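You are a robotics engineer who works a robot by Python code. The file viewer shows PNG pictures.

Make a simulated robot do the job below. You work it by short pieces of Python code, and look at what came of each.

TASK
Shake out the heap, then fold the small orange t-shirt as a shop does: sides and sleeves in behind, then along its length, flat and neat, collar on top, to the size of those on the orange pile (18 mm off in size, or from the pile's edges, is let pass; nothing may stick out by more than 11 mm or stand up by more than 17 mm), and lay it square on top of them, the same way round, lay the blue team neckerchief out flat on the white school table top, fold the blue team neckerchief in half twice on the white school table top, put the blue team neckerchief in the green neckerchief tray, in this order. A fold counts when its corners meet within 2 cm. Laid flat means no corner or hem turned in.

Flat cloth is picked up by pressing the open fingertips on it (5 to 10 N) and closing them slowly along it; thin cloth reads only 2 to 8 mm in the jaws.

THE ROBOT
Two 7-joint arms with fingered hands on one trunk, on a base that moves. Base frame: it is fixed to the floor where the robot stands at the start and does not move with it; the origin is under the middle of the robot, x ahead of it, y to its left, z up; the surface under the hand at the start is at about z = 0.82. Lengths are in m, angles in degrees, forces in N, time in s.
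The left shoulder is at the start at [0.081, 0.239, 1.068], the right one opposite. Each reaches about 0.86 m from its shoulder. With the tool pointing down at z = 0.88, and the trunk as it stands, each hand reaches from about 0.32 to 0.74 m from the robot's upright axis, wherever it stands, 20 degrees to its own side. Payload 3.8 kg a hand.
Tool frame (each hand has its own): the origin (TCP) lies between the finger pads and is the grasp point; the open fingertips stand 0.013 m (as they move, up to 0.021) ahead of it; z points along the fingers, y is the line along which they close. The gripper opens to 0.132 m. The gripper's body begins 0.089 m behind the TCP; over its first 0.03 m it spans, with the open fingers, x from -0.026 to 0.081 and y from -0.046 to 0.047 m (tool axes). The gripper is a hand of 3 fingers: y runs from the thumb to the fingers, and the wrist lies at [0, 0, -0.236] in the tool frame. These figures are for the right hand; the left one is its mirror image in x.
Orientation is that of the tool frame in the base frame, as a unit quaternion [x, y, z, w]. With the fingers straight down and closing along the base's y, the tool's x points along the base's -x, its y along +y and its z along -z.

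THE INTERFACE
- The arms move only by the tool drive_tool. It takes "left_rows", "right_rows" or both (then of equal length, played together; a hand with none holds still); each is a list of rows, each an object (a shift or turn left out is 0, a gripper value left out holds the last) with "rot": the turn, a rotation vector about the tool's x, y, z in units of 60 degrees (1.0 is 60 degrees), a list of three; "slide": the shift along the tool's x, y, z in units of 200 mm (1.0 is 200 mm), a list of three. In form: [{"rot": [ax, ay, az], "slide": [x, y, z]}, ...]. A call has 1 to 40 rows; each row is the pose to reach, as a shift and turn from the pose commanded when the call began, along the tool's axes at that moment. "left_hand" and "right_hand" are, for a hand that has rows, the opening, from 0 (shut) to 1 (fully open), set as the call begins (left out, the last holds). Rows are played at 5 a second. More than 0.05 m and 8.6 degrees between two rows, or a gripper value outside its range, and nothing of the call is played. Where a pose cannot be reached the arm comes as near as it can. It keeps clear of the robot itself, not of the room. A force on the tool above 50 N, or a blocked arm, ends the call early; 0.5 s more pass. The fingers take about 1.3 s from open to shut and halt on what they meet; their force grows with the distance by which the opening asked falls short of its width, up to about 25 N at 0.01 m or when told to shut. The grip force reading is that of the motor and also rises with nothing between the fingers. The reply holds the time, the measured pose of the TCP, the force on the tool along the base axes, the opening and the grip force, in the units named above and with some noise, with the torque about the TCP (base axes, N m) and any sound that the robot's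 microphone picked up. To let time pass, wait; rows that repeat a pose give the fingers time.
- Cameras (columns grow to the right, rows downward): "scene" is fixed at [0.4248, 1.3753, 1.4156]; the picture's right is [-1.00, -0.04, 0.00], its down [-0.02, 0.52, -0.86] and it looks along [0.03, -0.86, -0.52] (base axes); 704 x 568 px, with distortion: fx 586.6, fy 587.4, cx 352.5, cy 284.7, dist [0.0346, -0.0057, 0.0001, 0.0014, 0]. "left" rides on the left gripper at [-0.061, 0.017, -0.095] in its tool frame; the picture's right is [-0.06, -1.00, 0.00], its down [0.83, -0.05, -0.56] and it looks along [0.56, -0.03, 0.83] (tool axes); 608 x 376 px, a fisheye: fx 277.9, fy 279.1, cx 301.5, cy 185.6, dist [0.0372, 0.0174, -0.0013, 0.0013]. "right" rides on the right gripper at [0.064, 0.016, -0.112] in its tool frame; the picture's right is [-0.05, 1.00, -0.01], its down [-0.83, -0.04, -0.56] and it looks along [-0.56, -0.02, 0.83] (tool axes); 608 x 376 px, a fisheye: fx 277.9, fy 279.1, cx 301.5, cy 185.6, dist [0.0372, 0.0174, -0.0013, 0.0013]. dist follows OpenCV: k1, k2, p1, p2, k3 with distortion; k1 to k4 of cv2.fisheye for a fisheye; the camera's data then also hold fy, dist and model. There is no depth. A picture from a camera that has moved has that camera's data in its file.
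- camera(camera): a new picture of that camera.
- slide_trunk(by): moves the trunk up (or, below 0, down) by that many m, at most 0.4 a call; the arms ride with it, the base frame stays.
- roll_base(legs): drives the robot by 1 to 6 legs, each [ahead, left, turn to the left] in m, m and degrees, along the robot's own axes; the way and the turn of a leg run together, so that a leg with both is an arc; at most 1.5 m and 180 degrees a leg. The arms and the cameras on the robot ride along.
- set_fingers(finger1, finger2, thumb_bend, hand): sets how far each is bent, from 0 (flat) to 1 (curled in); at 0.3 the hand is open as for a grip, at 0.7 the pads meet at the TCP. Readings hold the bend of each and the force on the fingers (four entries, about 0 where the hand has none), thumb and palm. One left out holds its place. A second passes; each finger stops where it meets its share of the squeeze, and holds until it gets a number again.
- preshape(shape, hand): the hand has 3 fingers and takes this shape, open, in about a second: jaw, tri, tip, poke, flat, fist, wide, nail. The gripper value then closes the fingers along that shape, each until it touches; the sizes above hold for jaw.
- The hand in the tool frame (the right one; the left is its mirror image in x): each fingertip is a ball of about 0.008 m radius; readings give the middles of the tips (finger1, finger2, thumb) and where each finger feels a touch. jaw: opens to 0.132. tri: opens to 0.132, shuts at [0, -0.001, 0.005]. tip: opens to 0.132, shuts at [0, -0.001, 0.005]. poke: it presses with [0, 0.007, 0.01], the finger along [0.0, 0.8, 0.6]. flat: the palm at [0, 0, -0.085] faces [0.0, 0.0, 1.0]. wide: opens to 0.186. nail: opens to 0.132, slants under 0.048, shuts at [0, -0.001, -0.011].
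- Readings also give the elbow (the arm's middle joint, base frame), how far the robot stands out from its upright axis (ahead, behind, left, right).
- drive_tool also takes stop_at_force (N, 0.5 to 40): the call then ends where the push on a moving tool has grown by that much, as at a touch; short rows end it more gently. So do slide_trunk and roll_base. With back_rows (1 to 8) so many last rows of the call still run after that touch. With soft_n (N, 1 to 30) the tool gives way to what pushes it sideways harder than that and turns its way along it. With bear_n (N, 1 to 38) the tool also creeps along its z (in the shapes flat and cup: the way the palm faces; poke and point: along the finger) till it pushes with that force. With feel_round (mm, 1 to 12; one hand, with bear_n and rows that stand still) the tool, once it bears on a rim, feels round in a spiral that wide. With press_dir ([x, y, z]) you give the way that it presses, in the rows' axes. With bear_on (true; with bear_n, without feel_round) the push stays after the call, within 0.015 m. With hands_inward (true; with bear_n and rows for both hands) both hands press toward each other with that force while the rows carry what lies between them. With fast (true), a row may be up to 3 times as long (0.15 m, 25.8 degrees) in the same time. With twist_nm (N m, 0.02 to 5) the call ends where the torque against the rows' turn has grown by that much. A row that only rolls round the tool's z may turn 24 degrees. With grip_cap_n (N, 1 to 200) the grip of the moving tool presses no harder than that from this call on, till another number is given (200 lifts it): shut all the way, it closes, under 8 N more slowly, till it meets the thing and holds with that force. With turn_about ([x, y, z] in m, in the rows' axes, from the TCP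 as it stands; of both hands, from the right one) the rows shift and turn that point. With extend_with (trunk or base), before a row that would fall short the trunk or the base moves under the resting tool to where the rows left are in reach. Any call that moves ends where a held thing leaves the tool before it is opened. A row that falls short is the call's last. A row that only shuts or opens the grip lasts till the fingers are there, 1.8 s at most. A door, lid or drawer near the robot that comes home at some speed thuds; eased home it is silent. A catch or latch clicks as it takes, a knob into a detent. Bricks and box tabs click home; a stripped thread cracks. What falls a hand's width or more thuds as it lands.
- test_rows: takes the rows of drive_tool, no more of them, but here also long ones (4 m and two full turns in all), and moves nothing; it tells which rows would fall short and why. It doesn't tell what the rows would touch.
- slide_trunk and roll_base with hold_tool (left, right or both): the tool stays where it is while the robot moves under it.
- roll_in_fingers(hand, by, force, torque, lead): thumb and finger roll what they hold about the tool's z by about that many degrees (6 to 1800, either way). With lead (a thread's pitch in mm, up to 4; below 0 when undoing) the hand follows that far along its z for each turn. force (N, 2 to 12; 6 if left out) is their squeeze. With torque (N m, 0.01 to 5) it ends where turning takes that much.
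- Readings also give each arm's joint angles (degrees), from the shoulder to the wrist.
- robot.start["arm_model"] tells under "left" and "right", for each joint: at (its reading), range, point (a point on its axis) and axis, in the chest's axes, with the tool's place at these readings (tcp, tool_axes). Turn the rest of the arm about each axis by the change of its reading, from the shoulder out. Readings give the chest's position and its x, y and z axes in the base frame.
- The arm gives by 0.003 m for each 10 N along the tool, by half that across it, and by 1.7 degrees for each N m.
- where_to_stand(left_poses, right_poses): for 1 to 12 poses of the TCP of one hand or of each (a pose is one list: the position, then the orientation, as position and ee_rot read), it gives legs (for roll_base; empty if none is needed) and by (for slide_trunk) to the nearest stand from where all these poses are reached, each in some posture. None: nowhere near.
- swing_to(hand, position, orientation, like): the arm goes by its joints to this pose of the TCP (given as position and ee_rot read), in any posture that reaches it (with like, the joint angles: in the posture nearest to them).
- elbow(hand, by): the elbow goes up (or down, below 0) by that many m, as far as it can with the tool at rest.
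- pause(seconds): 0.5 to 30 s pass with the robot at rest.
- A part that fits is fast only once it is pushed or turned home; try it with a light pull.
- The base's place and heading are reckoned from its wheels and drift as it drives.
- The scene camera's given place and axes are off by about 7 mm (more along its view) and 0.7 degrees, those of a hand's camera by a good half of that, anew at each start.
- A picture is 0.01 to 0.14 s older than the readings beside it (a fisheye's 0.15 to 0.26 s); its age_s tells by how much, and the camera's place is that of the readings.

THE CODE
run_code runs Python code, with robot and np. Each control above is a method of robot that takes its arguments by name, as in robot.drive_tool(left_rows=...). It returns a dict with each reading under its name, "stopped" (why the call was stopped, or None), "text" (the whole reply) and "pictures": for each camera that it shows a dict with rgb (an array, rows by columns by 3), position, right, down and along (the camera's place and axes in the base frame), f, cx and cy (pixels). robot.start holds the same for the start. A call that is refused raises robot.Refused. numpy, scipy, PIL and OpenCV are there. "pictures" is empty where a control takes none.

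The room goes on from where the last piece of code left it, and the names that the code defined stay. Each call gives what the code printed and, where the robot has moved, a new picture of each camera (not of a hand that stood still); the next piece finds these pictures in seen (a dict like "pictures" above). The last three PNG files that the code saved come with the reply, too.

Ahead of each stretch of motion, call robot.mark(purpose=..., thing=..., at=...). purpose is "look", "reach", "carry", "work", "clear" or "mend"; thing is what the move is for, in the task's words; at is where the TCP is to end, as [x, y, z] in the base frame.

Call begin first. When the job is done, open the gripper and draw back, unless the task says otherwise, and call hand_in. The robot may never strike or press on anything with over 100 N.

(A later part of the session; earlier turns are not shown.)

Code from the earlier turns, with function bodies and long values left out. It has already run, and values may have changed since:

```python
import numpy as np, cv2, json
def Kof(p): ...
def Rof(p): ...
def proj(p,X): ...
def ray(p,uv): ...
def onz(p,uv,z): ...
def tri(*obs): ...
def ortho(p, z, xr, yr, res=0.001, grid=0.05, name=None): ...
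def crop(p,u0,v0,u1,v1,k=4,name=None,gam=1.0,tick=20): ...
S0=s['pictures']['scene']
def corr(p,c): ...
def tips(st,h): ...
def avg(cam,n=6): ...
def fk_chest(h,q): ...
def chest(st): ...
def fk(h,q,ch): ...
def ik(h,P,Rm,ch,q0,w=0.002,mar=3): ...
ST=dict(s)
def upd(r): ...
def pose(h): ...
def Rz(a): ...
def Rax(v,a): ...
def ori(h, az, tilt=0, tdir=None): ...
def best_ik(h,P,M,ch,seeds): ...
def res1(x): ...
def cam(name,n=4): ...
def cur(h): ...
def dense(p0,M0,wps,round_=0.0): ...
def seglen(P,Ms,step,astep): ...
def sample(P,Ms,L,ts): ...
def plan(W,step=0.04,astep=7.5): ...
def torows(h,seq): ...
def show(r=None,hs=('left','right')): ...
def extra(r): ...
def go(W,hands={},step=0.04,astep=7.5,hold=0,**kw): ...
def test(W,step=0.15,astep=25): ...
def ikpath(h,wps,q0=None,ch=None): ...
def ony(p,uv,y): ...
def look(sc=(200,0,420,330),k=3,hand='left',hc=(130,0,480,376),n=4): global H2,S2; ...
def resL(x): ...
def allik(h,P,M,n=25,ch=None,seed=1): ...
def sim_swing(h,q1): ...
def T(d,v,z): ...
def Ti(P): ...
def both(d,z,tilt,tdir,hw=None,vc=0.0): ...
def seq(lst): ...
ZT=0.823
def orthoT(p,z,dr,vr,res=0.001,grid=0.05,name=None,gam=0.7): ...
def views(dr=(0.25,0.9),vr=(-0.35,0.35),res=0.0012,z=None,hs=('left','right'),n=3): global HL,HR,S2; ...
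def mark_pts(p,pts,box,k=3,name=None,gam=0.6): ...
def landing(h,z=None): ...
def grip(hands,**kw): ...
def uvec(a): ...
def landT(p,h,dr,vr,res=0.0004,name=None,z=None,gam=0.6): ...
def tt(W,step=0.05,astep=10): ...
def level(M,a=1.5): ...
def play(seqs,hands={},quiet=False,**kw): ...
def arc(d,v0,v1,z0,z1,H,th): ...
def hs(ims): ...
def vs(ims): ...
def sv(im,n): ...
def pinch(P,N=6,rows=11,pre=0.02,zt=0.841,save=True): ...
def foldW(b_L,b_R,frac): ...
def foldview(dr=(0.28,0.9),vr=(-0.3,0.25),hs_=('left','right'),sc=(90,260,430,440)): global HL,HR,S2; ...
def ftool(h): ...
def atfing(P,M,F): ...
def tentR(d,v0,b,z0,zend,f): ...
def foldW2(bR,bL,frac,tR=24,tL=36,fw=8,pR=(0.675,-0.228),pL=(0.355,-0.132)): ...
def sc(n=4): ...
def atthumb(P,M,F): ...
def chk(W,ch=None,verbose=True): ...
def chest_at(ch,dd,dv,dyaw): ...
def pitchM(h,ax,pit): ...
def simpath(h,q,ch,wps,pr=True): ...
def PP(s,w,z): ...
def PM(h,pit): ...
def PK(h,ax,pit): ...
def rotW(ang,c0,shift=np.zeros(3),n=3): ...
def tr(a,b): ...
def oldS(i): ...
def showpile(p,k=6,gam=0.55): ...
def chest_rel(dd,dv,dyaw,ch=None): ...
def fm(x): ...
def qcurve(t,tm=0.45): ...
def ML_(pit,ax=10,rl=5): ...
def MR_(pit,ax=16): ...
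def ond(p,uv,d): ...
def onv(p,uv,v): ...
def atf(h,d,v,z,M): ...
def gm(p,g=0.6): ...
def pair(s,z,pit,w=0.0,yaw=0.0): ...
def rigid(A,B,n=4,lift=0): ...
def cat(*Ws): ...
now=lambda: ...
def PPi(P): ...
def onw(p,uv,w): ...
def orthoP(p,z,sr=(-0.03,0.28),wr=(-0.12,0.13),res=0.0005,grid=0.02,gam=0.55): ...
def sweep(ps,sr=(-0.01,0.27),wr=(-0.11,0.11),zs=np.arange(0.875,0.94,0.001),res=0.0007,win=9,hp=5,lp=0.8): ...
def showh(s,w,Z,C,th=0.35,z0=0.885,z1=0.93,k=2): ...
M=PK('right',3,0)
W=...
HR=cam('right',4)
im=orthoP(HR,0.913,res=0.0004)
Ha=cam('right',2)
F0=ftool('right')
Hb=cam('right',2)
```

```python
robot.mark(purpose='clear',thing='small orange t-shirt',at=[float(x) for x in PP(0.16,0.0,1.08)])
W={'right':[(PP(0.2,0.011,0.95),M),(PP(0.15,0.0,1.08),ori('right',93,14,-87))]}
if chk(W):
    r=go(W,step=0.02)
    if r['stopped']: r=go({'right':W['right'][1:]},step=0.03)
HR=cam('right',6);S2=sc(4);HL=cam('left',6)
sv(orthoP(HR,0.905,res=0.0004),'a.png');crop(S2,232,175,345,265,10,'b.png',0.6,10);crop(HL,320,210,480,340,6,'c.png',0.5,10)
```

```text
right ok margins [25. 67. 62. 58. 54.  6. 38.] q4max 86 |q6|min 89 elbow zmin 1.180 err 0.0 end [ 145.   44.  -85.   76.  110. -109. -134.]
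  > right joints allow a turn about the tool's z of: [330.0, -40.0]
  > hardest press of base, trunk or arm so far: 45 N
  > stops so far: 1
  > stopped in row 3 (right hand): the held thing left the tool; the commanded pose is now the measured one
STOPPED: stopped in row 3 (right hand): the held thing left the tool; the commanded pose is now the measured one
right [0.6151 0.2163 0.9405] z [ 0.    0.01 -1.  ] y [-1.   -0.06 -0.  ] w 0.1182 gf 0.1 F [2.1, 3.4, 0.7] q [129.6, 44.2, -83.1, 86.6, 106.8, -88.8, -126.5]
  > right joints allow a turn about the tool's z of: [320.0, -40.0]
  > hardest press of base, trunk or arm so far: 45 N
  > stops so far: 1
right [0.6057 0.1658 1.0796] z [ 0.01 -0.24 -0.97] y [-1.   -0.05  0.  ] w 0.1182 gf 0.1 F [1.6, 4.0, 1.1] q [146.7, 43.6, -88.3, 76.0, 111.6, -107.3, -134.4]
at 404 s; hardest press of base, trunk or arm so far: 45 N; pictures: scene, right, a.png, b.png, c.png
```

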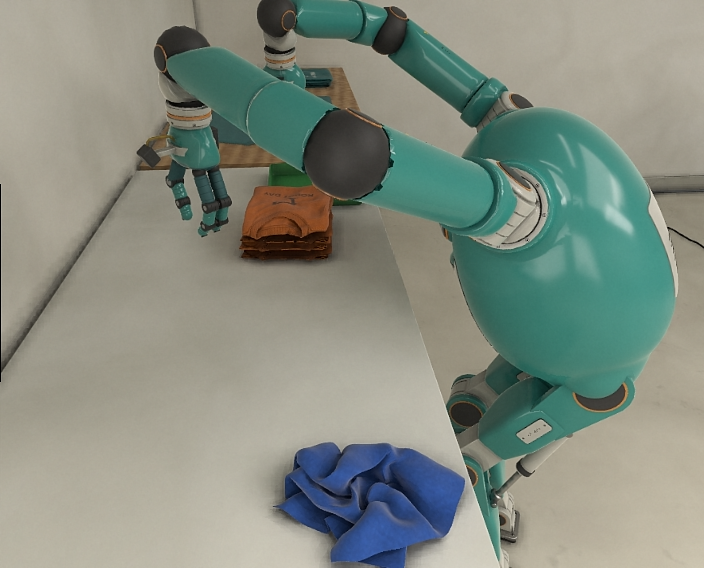

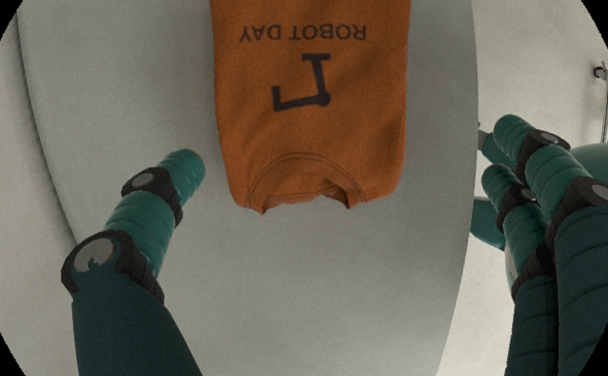

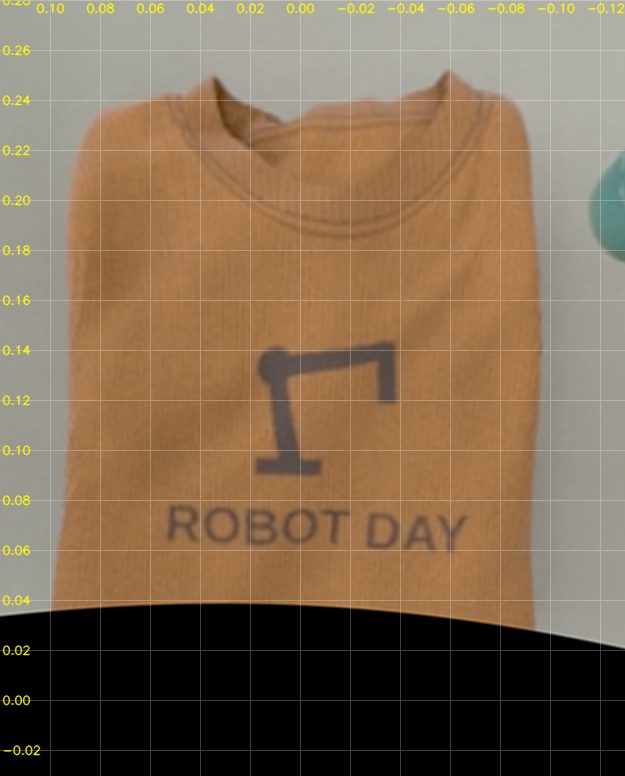

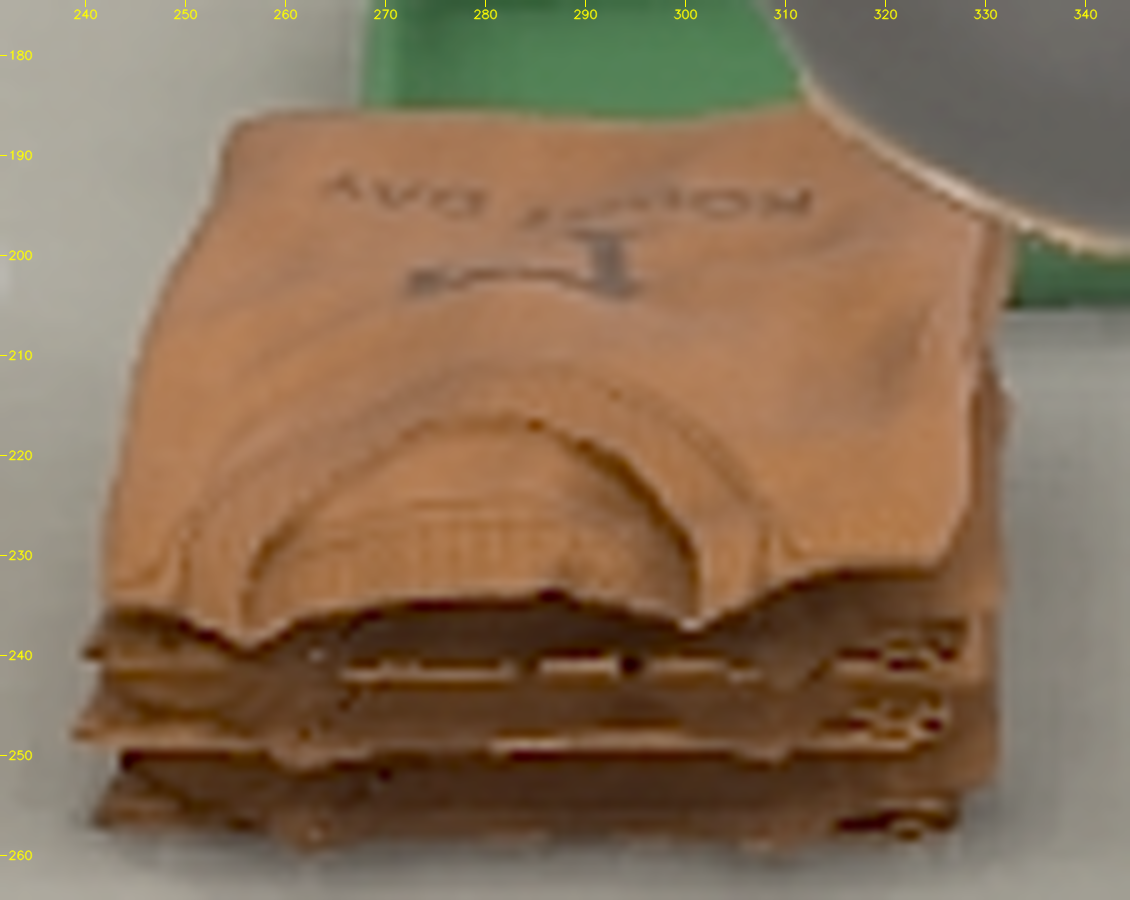

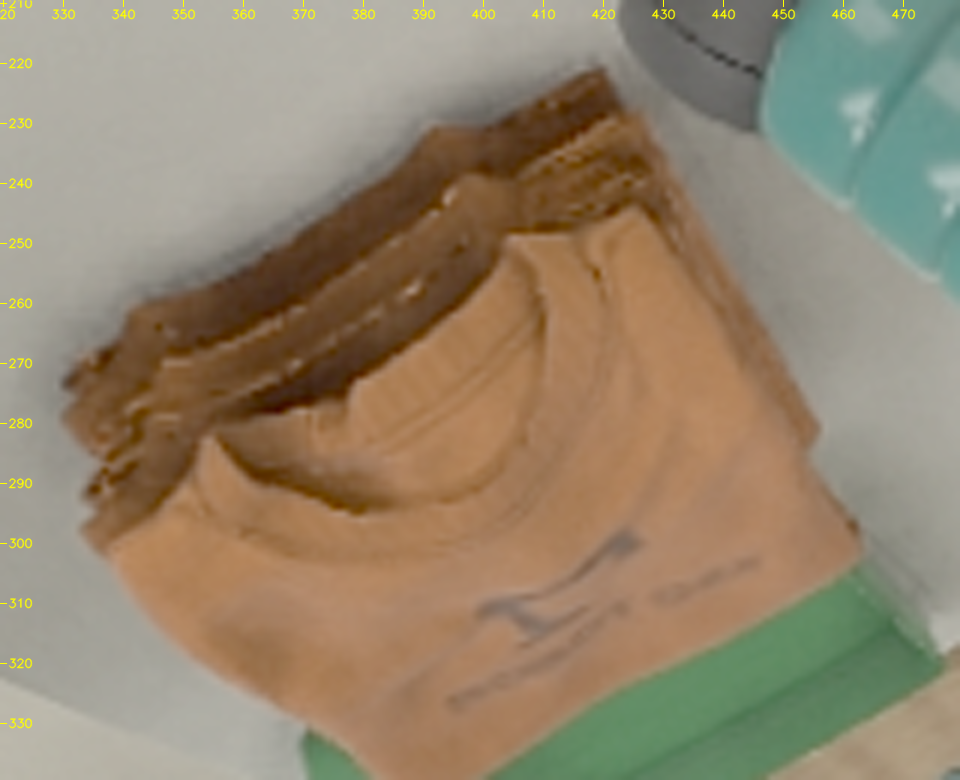

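```python
S2=sc(12)
crop(S2,265,432,475,568,7,'a.png',0.55,10)
orthoT(S2,0.835,(0.25,0.58),(0.18,0.52),0.0003,0.02,'b.png',gam=0.55)
crop(S0,265,420,475,568,6,'c.png',0.55,10)
```

```text
at 404 s; hardest press of base, trunk or arm so far: 45 N; pictures: a.png, b.png, c.png
```

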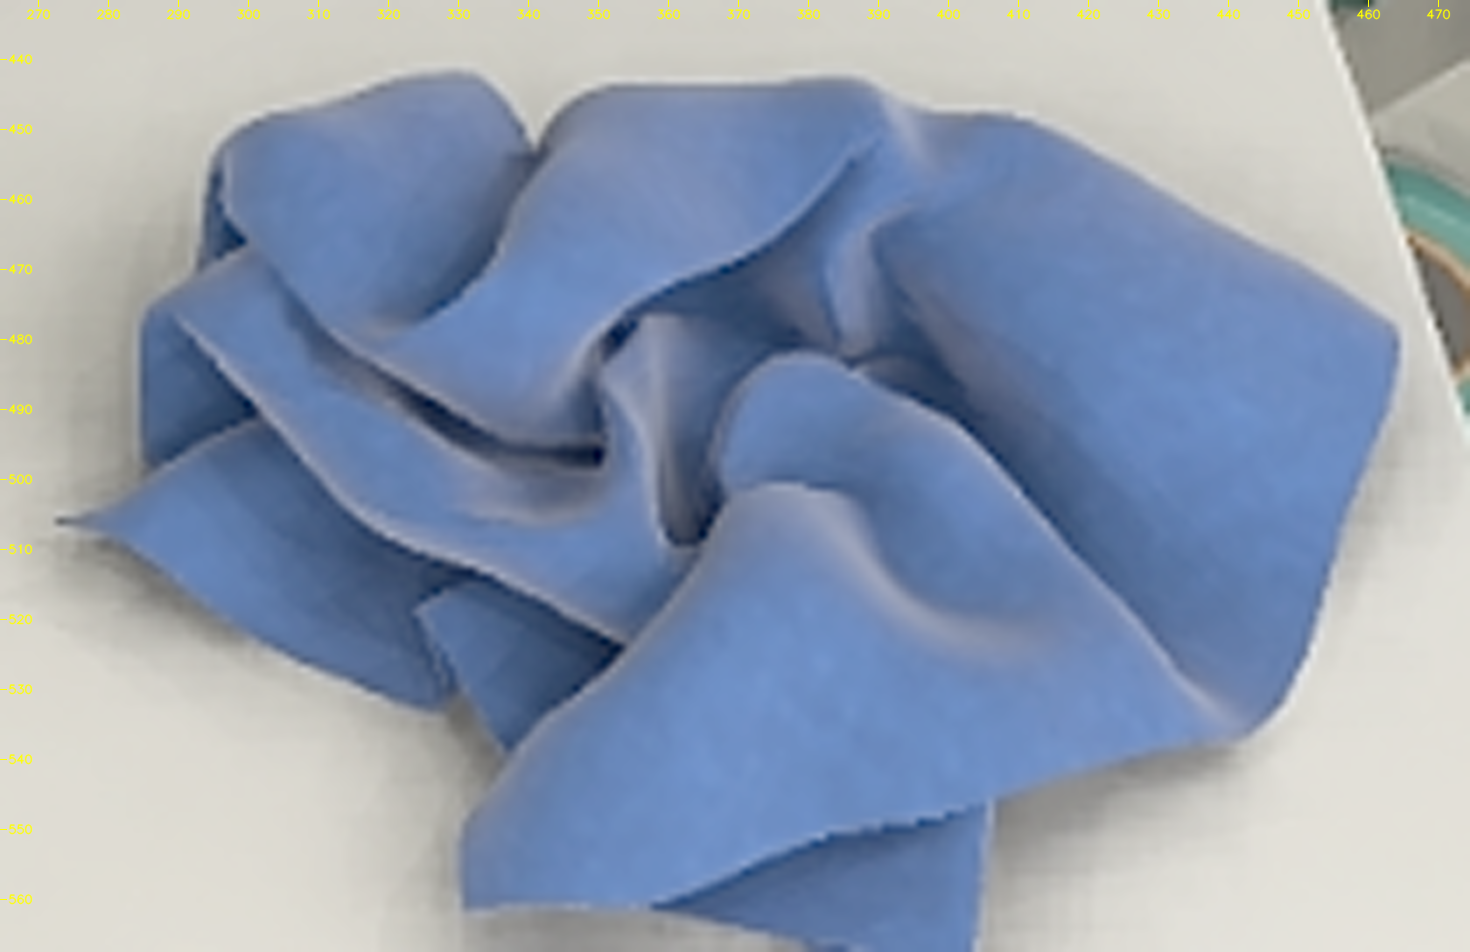

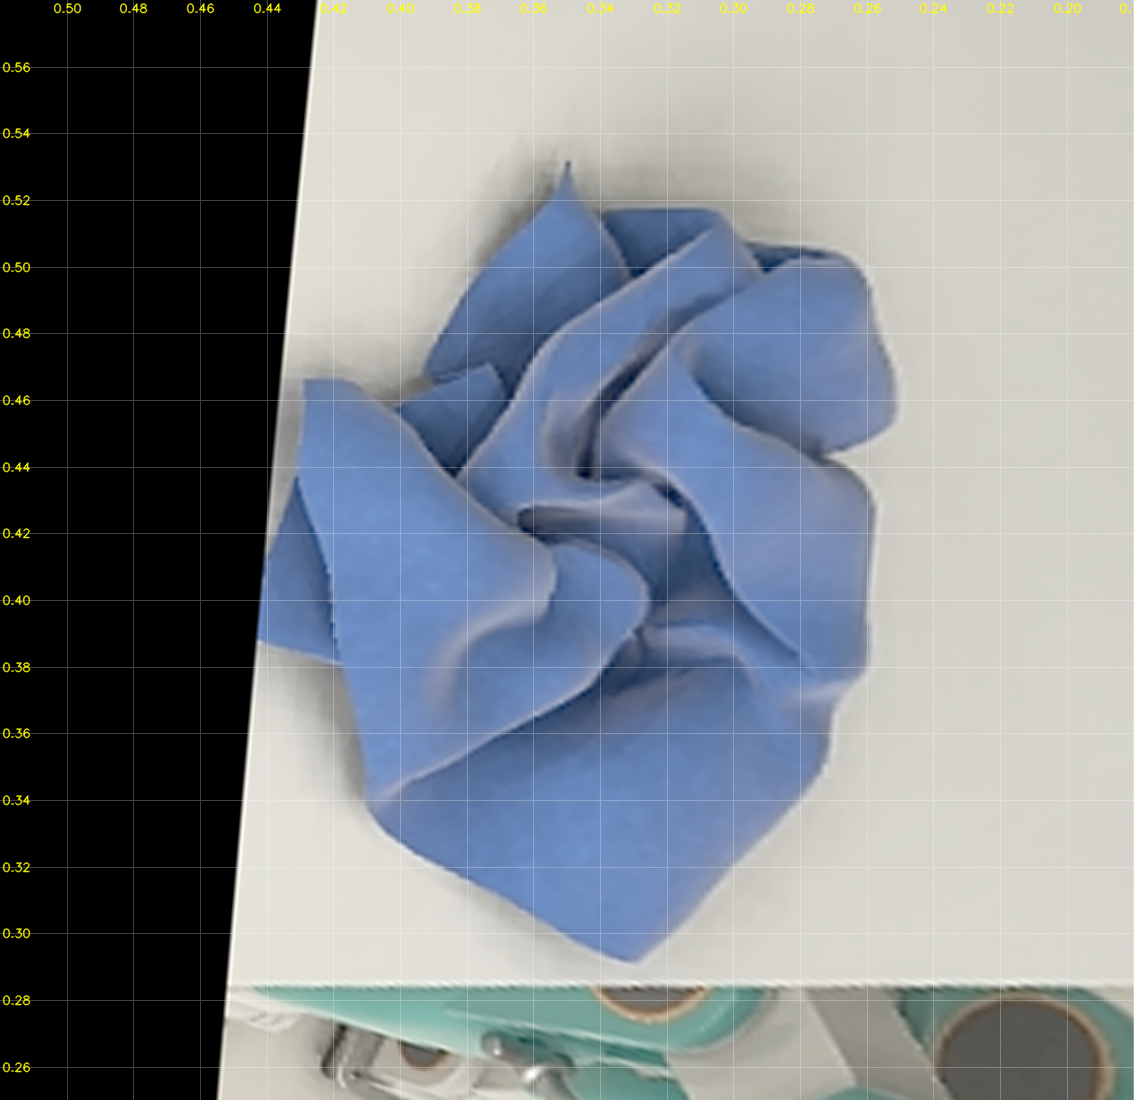

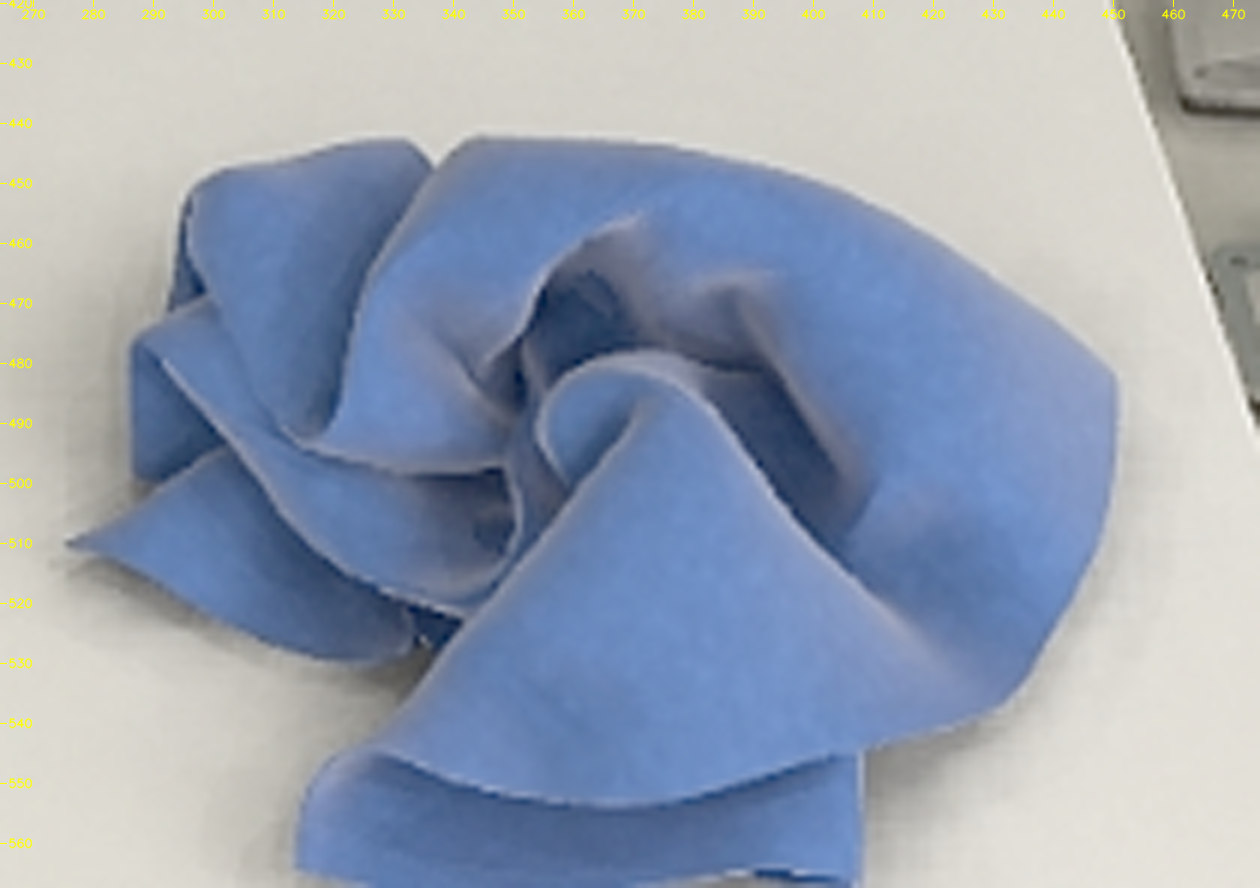

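```python
robot.mark(purpose='reach',thing='blue team neckerchief',at=[float(x) for x in T(0.42,0.43,0.84)])
r=upd(robot.roll_base(legs=[[-0.155,0.258,21]]));print(r['stopped'],ST['robot x, y, heading'],Ti(np.array([*ST['robot x, y, heading'][:2],0])))
for h in ('left','right'): print(h,Ti(pose(h)[0]).round(3))
S2=sc(4);HL=cam('left',6);HR=cam('right',6)
sv(vs([crop(HL,0,0,608,376,2,None,0.5,50),crop(HR,0,0,608,376,2,None,0.5,50)]),'b.png')
for h in ('left','right'): print(h,[np.round(proj(S2,np.array(t)),1) for t in tips(ST,h)])
```

```text
None [-0.0278, 0.6116, 8.2] [-0.0654  0.1283  0.    ]
left [0.437 0.483 1.059]
right [0.461 0.07  1.08 ]
left [array([[391. , 471.6]]), array([[399.4, 450.4]]), array([[331.3, 438.6]])]
right [array([[358.8, 212. ]]), array([[365.6, 221.5]]), array([[274.5, 231.5]])]
at 408 s; hardest press of base, trunk or arm so far: 45 N; pictures: scene, right, left, b.png
```

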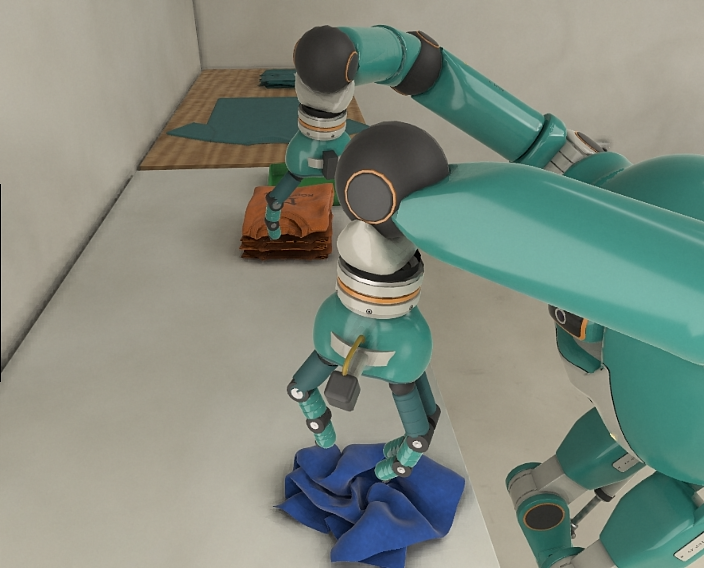

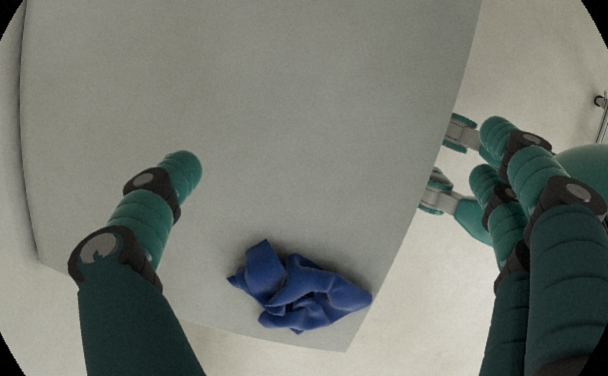

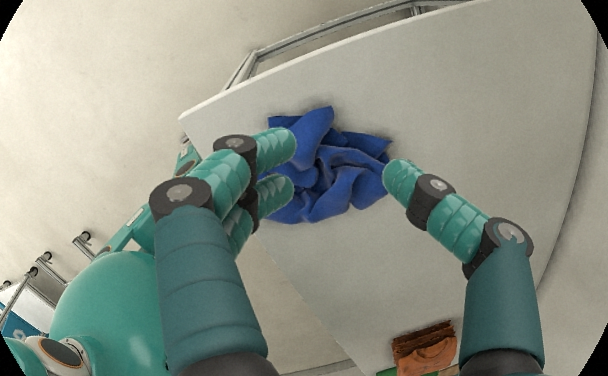

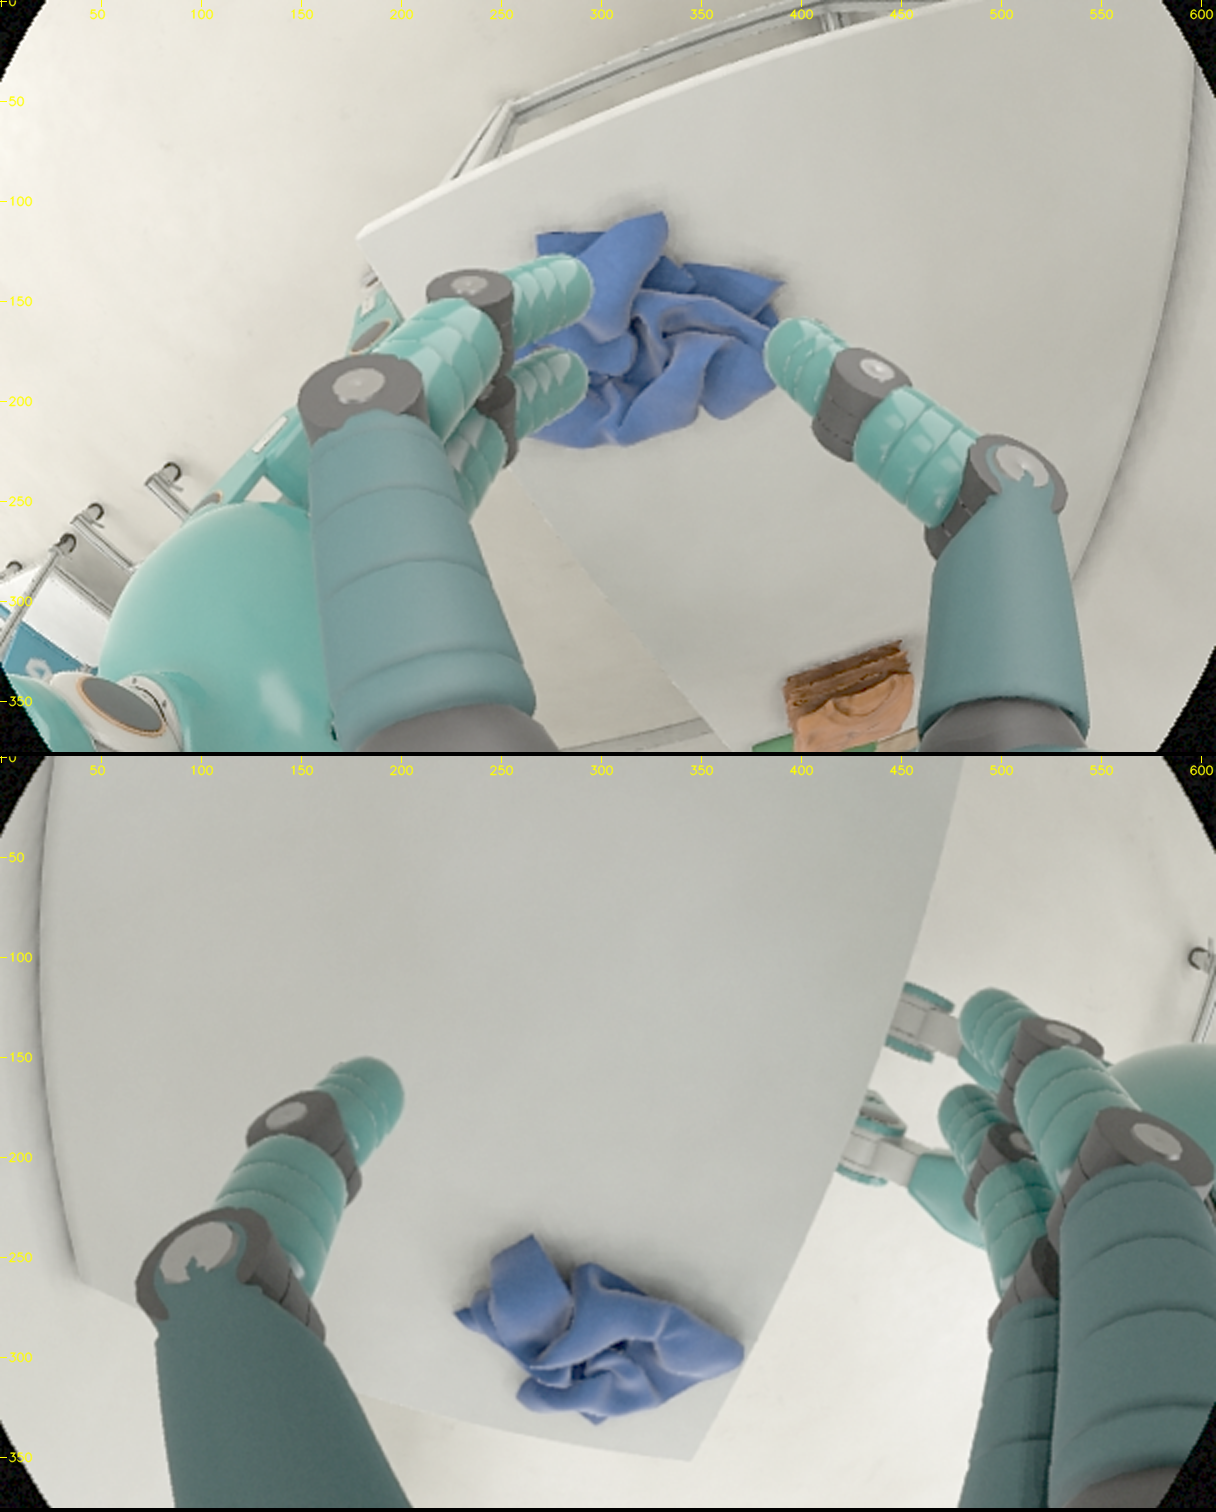

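```python
HL=cam('left',10);HR=cam('right',10)
crop(HL,245,90,405,235,8,'a.png',0.5,10);crop(HR,215,228,385,345,7,'b.png',0.5,10)
crop(S2,300,420,420,490,8,'c.png',0.6,10)
for n,obs in [('left corner',[(HL,(268,116.5)),(HR,(298,333))]),('far tip',[(HL,(391,141)),(HR,(226,279))]),('far tip S',[(HL,(391,141)),(S2,(273,506))]),('left cone',[(HL,(331,106)),(S2,(331,561))])]:
    X,e=tri(*obs);print(n,Ti(X).round(3),e)
print('table corner',Ti(onz(HL,(178,118),ZT)).round(3),Ti(onz(HR,(345,352),ZT)).round(3),'edge',Ti(onz(HL,(360,374),ZT)).round(3),Ti(onz(HR,(481,2),ZT)).round(3),Ti(onz(HR,(420,205),ZT)).round(3))
```

```text
left corner [0.379 0.448 0.831] [0.0029, 0.0029]
far tip [0.521 0.353 0.834] [0.0005, 0.0005]
far tip S [0.529 0.337 0.814] [0.005, 0.005]
left cone [0.462 0.431 0.836] [0.004, 0.004]
table corner [[0.274 0.496 0.823]] [[0.265 0.496 0.823]] edge [[ 0.257 -0.58   0.823]] [[ 0.274 -0.152  0.823]] [[0.265 0.154 0.823]]
at 408 s; hardest press of base, trunk or arm so far: 45 N; pictures: a.png, b.png, c.png
```

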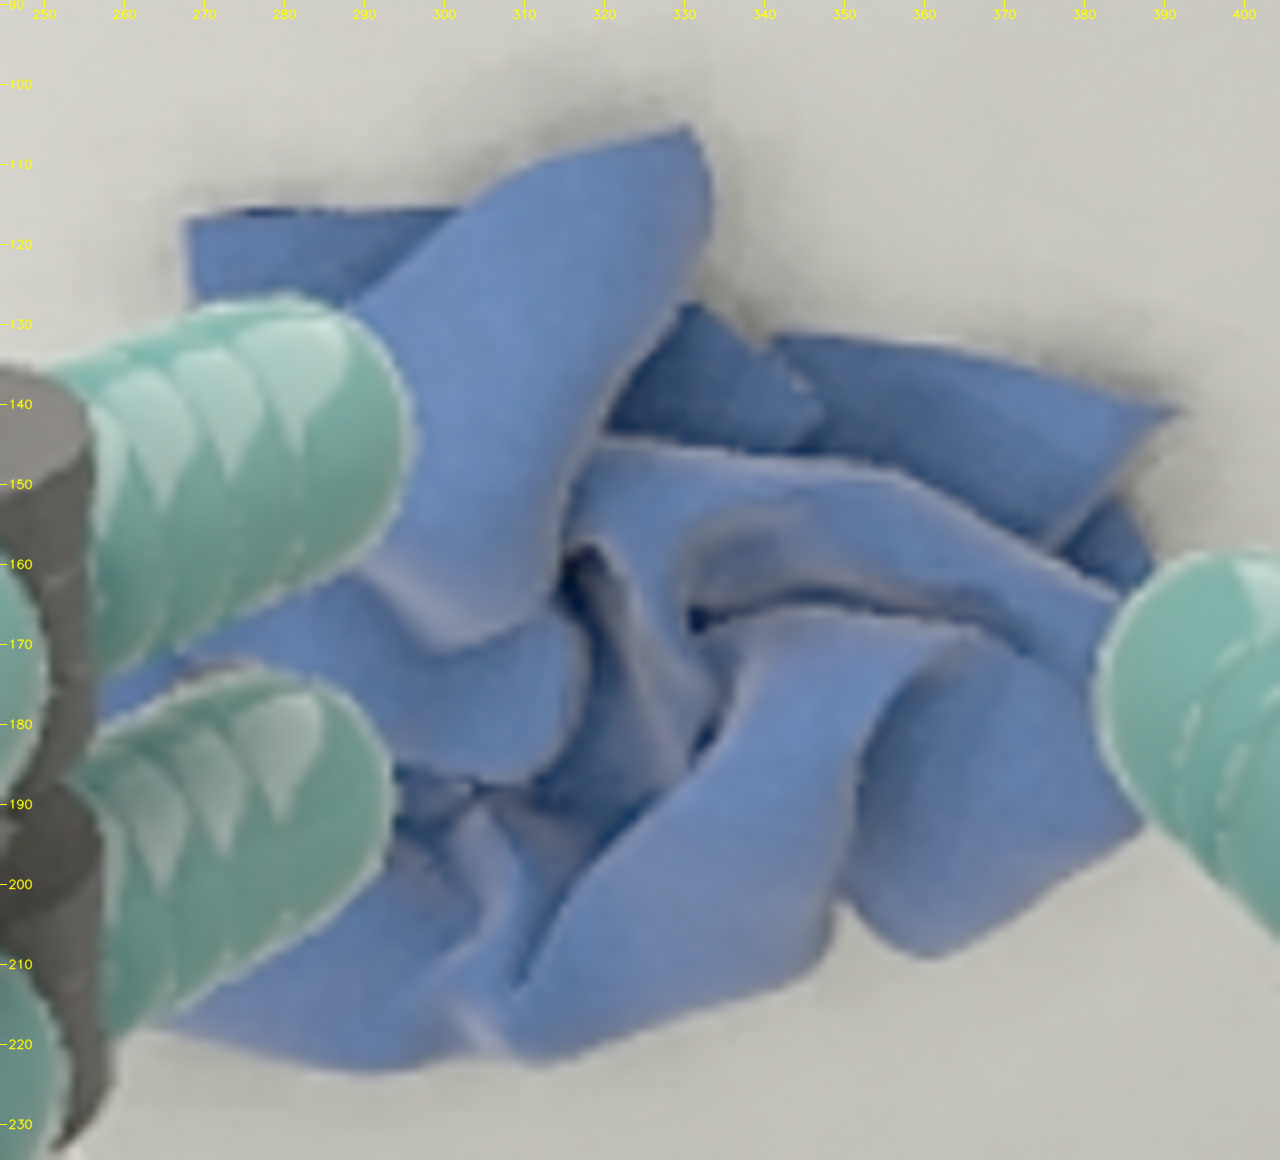

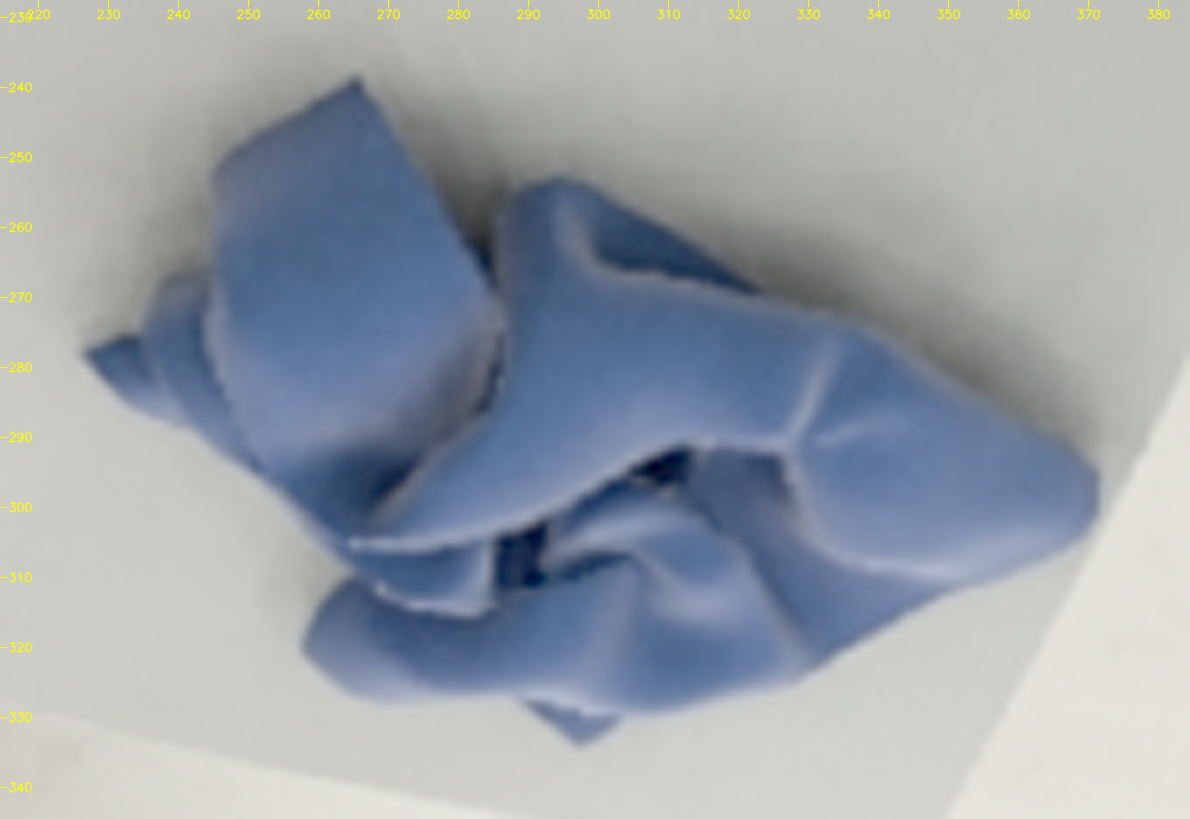

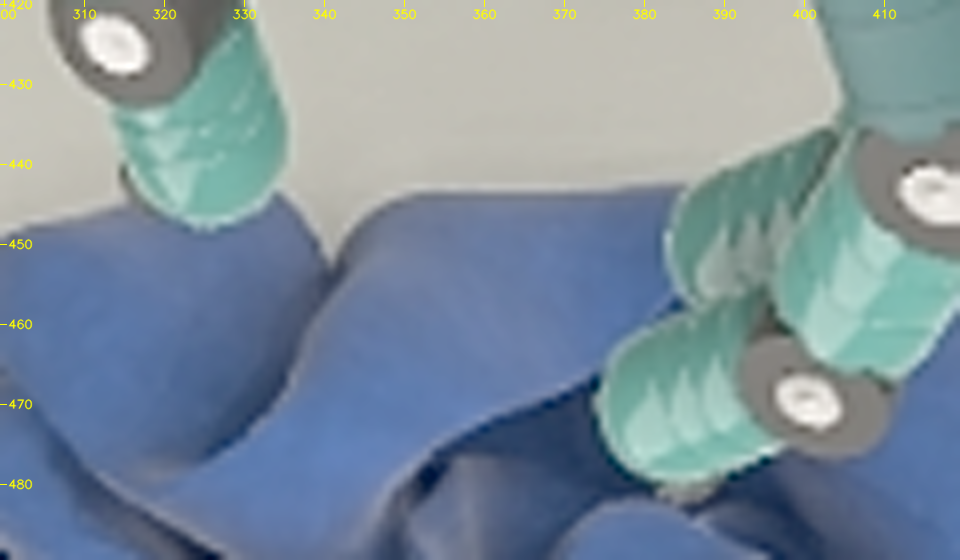

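```python
a=orthoT(HR,0.828,(0.26,0.58),(0.18,0.52),0.0005,0.02,gam=0.5);b=orthoT(HL,0.828,(0.26,0.58),(0.18,0.52),0.0005,0.02,gam=0.5)
sv(hs([b,a]),'a.png')
for n,obs in [('C',[(HR,(266,239)),(HL,(361,209))]),('C far kink',[(HR,(245,252)),(HL,(388,192))])]:
    X,e=tri(*obs);print(n,Ti(X).round(3),e)
print([Ti(onz(HR,(266,239),z)).round(3) for z in (0.825,0.835,0.845)])
```

```text
C [0.461 0.258 0.835] [0.0117, 0.0117]
C far kink [0.497 0.281 0.847] [0.0015, 0.0015]
[array([[0.473, 0.265, 0.825]]), array([[0.473, 0.259, 0.835]]), array([[0.473, 0.253, 0.845]])]
at 408 s; hardest press of base, trunk or arm so far: 45 N; pictures: a.png
```

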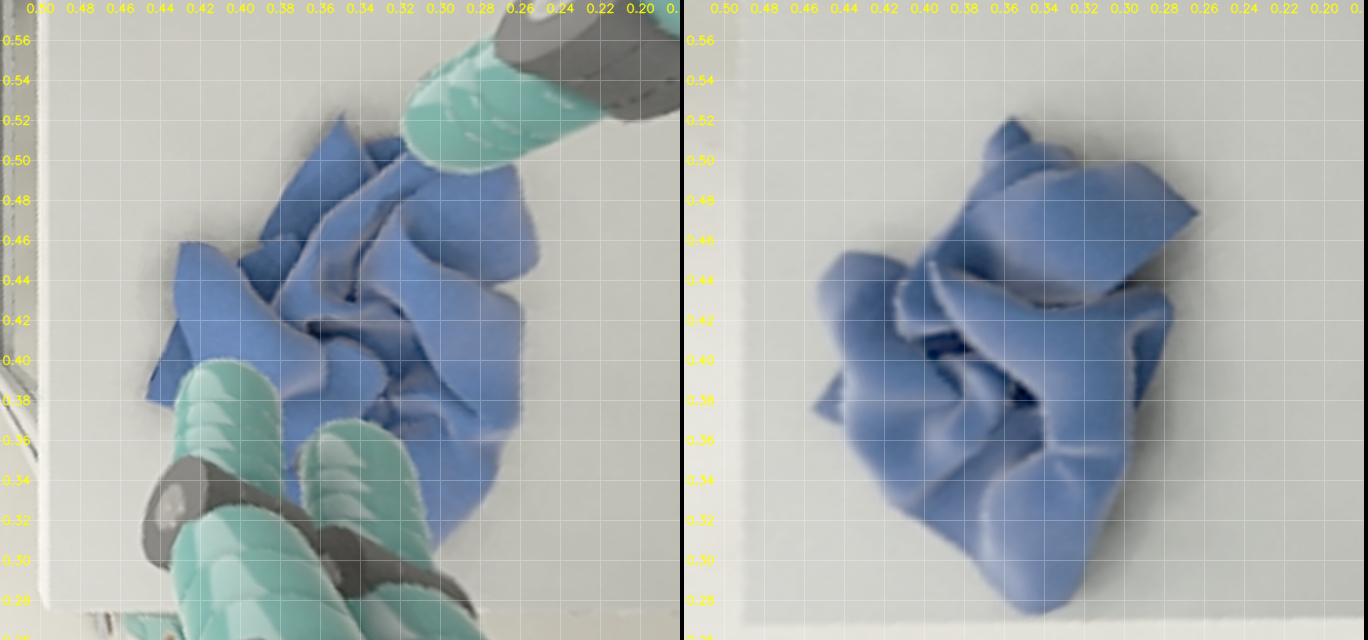

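```python
MC=level(PK('right',-78,0))
W={'right':[(T(0.47,0.22,0.99),PK('right',-40,0)),(T(0.468,0.278,0.905),MC)]}
robot.mark(purpose='reach',thing='blue team neckerchief',at=[float(x) for x in T(0.47,0.28,0.84)])
if chk(W): r=go(W,{'right':0.04},step=0.035)
HRp=HR;HR=cam('right',6);HL=cam('left',4);S2=sc(4)
crop(HR,130,0,480,260,4,'a.png',0.5,20);landT(HR,'right',(0.42,0.54),(0.22,0.36),0.0002,'b.png',z=0.828,gam=0.5)
```

```text
right ok margins [24. 37. 48. 51. 43. 10. 47.] q4max 73 |q6|min 80 elbow zmin 1.171 err 0.0 end [138.  14. -99.  53. 121. -80. -31.]
  > right joints allow a turn about the tool's z of: [220.0, -140.0]
  > hardest press of base, trunk or arm so far: 45 N
  > stops so far: 1
right [0.4832 0.8253 0.9052] z [-0.01  0.03 -1.  ] y [-0.2   0.98  0.03] w 0.0389 gf 0.0 F [2.3, -1.7, -0.2] q [137.2, 14.5, -97.9, 52.8, 120.0, -80.9, -30.8]
at 411 s; hardest press of base, trunk or arm so far: 45 N; pictures: scene, right, a.png, b.png
```

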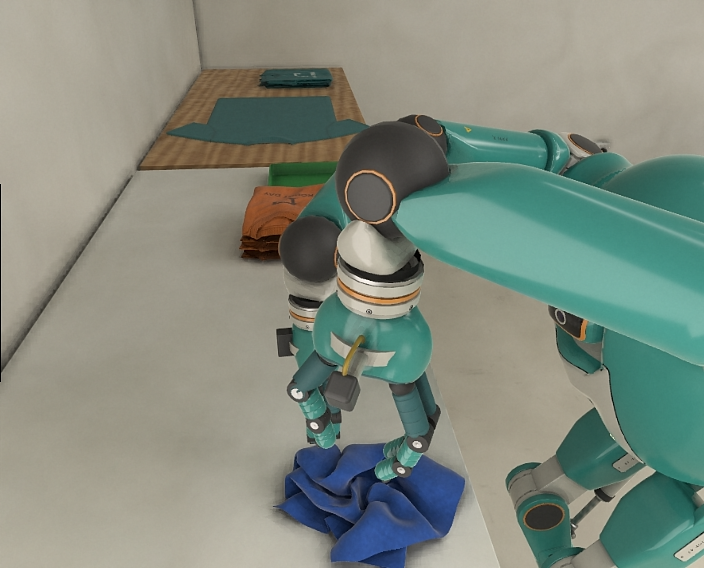

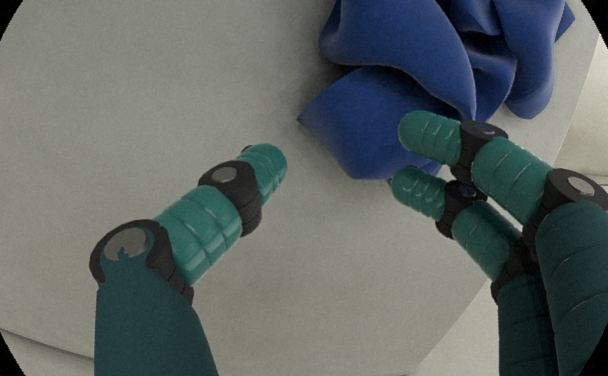

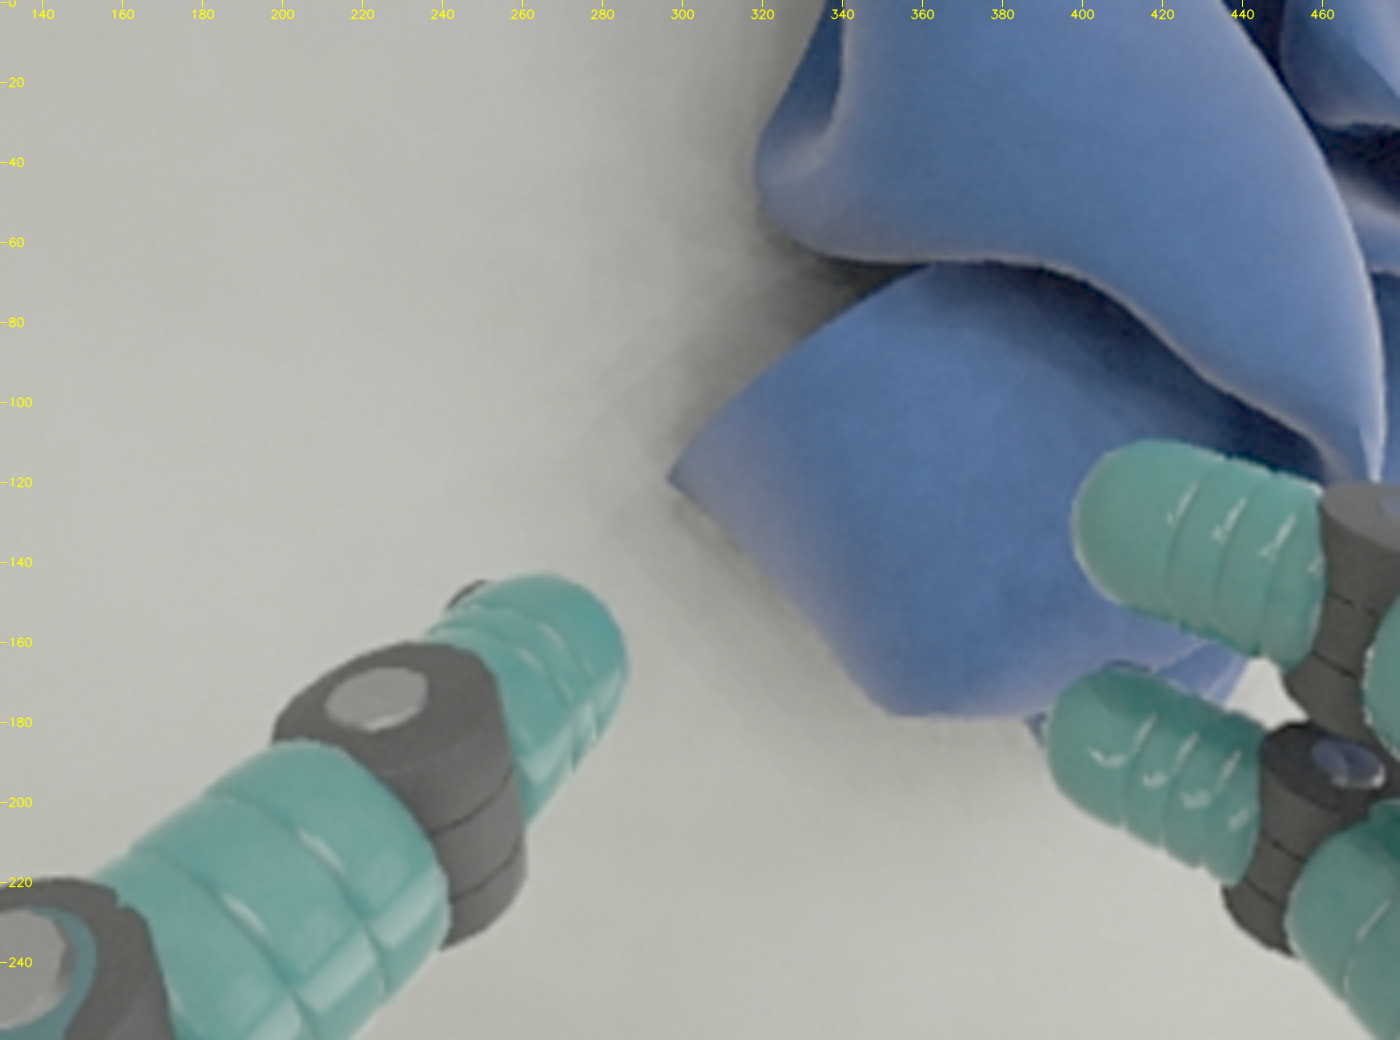

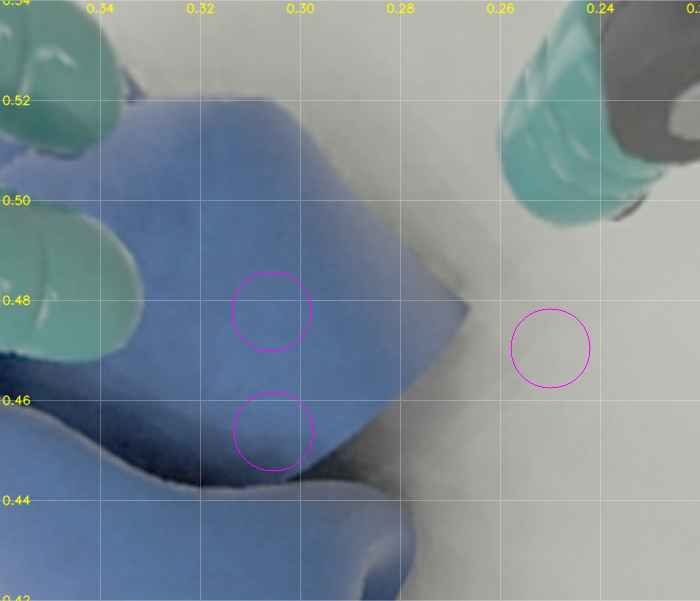

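```python
X,e=tri((HRp,(266,239)),(HR,(296.5,119)));print(Ti(X).round(3),e)
X,e=tri((HRp,(245,252)),(HR,(352,178)));print(Ti(X).round(3),e)
MC=level(PK('right',-80,0))
W={'right':[(T(0.476,0.293,0.875),MC),(T(0.476,0.293,0.841),MC)]}
if chk(W): r=go(W,{'right':0.034},step=0.017)
r=play({'right':[cur('right')]*6},bear_n=6)
HR=cam('right',4)
crop(HR,130,0,480,260,4,'a.png',0.5,20);landT(HR,'right',(0.42,0.54),(0.22,0.36),0.0002,'b.png',z=0.826,gam=0.5);print([Ti(t).round(3) for t in tips(ST,'right')],ST['right_finger forces'])
```

```text
[0.475 0.265 0.829] [0.003, 0.003]
[0.504 0.295 0.841] [0.0091, 0.0091]
right ok margins [ 36.  31.  47.  44.  45.  35. 141.] q4max 46 |q6|min 77 elbow zmin 1.125 err 0.0 end [ 132.    8. -100.   46.  118.  -77.  -31.]
  > right joints allow a turn about the tool's z of: [210.0, -140.0]
  > hardest press of base, trunk or arm so far: 45 N
  > stops so far: 1
right [0.4893 0.8417 0.8419] z [-0.    0.03 -1.  ] y [-0.18  0.98  0.03] w 0.0344 gf 0.1 F [2.6, -1.7, 1.8] q [132.0, 8.2, -101.2, 45.9, 118.8, -76.5, -31.3]
  > right joints allow a turn about the tool's z of: [210.0, -140.0]
  > hardest press of base, trunk or arm so far: 45 N
  > stops so far: 1
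right [0.4895 0.8421 0.8395] z [-0.    0.03 -1.  ] y [-0.18  0.98  0.03] w 0.0281 gf 0.9 F [1.2, -1.0, 6.5] q [131.7, 8.3, -101.1, 46.1, 118.6, -76.0, -31.2]
[array([0.463, 0.316, 0.836]), array([0.487, 0.316, 0.836]), array([0.478, 0.273, 0.835])] [0.0, 0.1, 0.1, 0.0, 0.0, 0.0]
at 414 s; hardest press of base, trunk or arm so far: 45 N; pictures: scene, right, a.png, b.png
```

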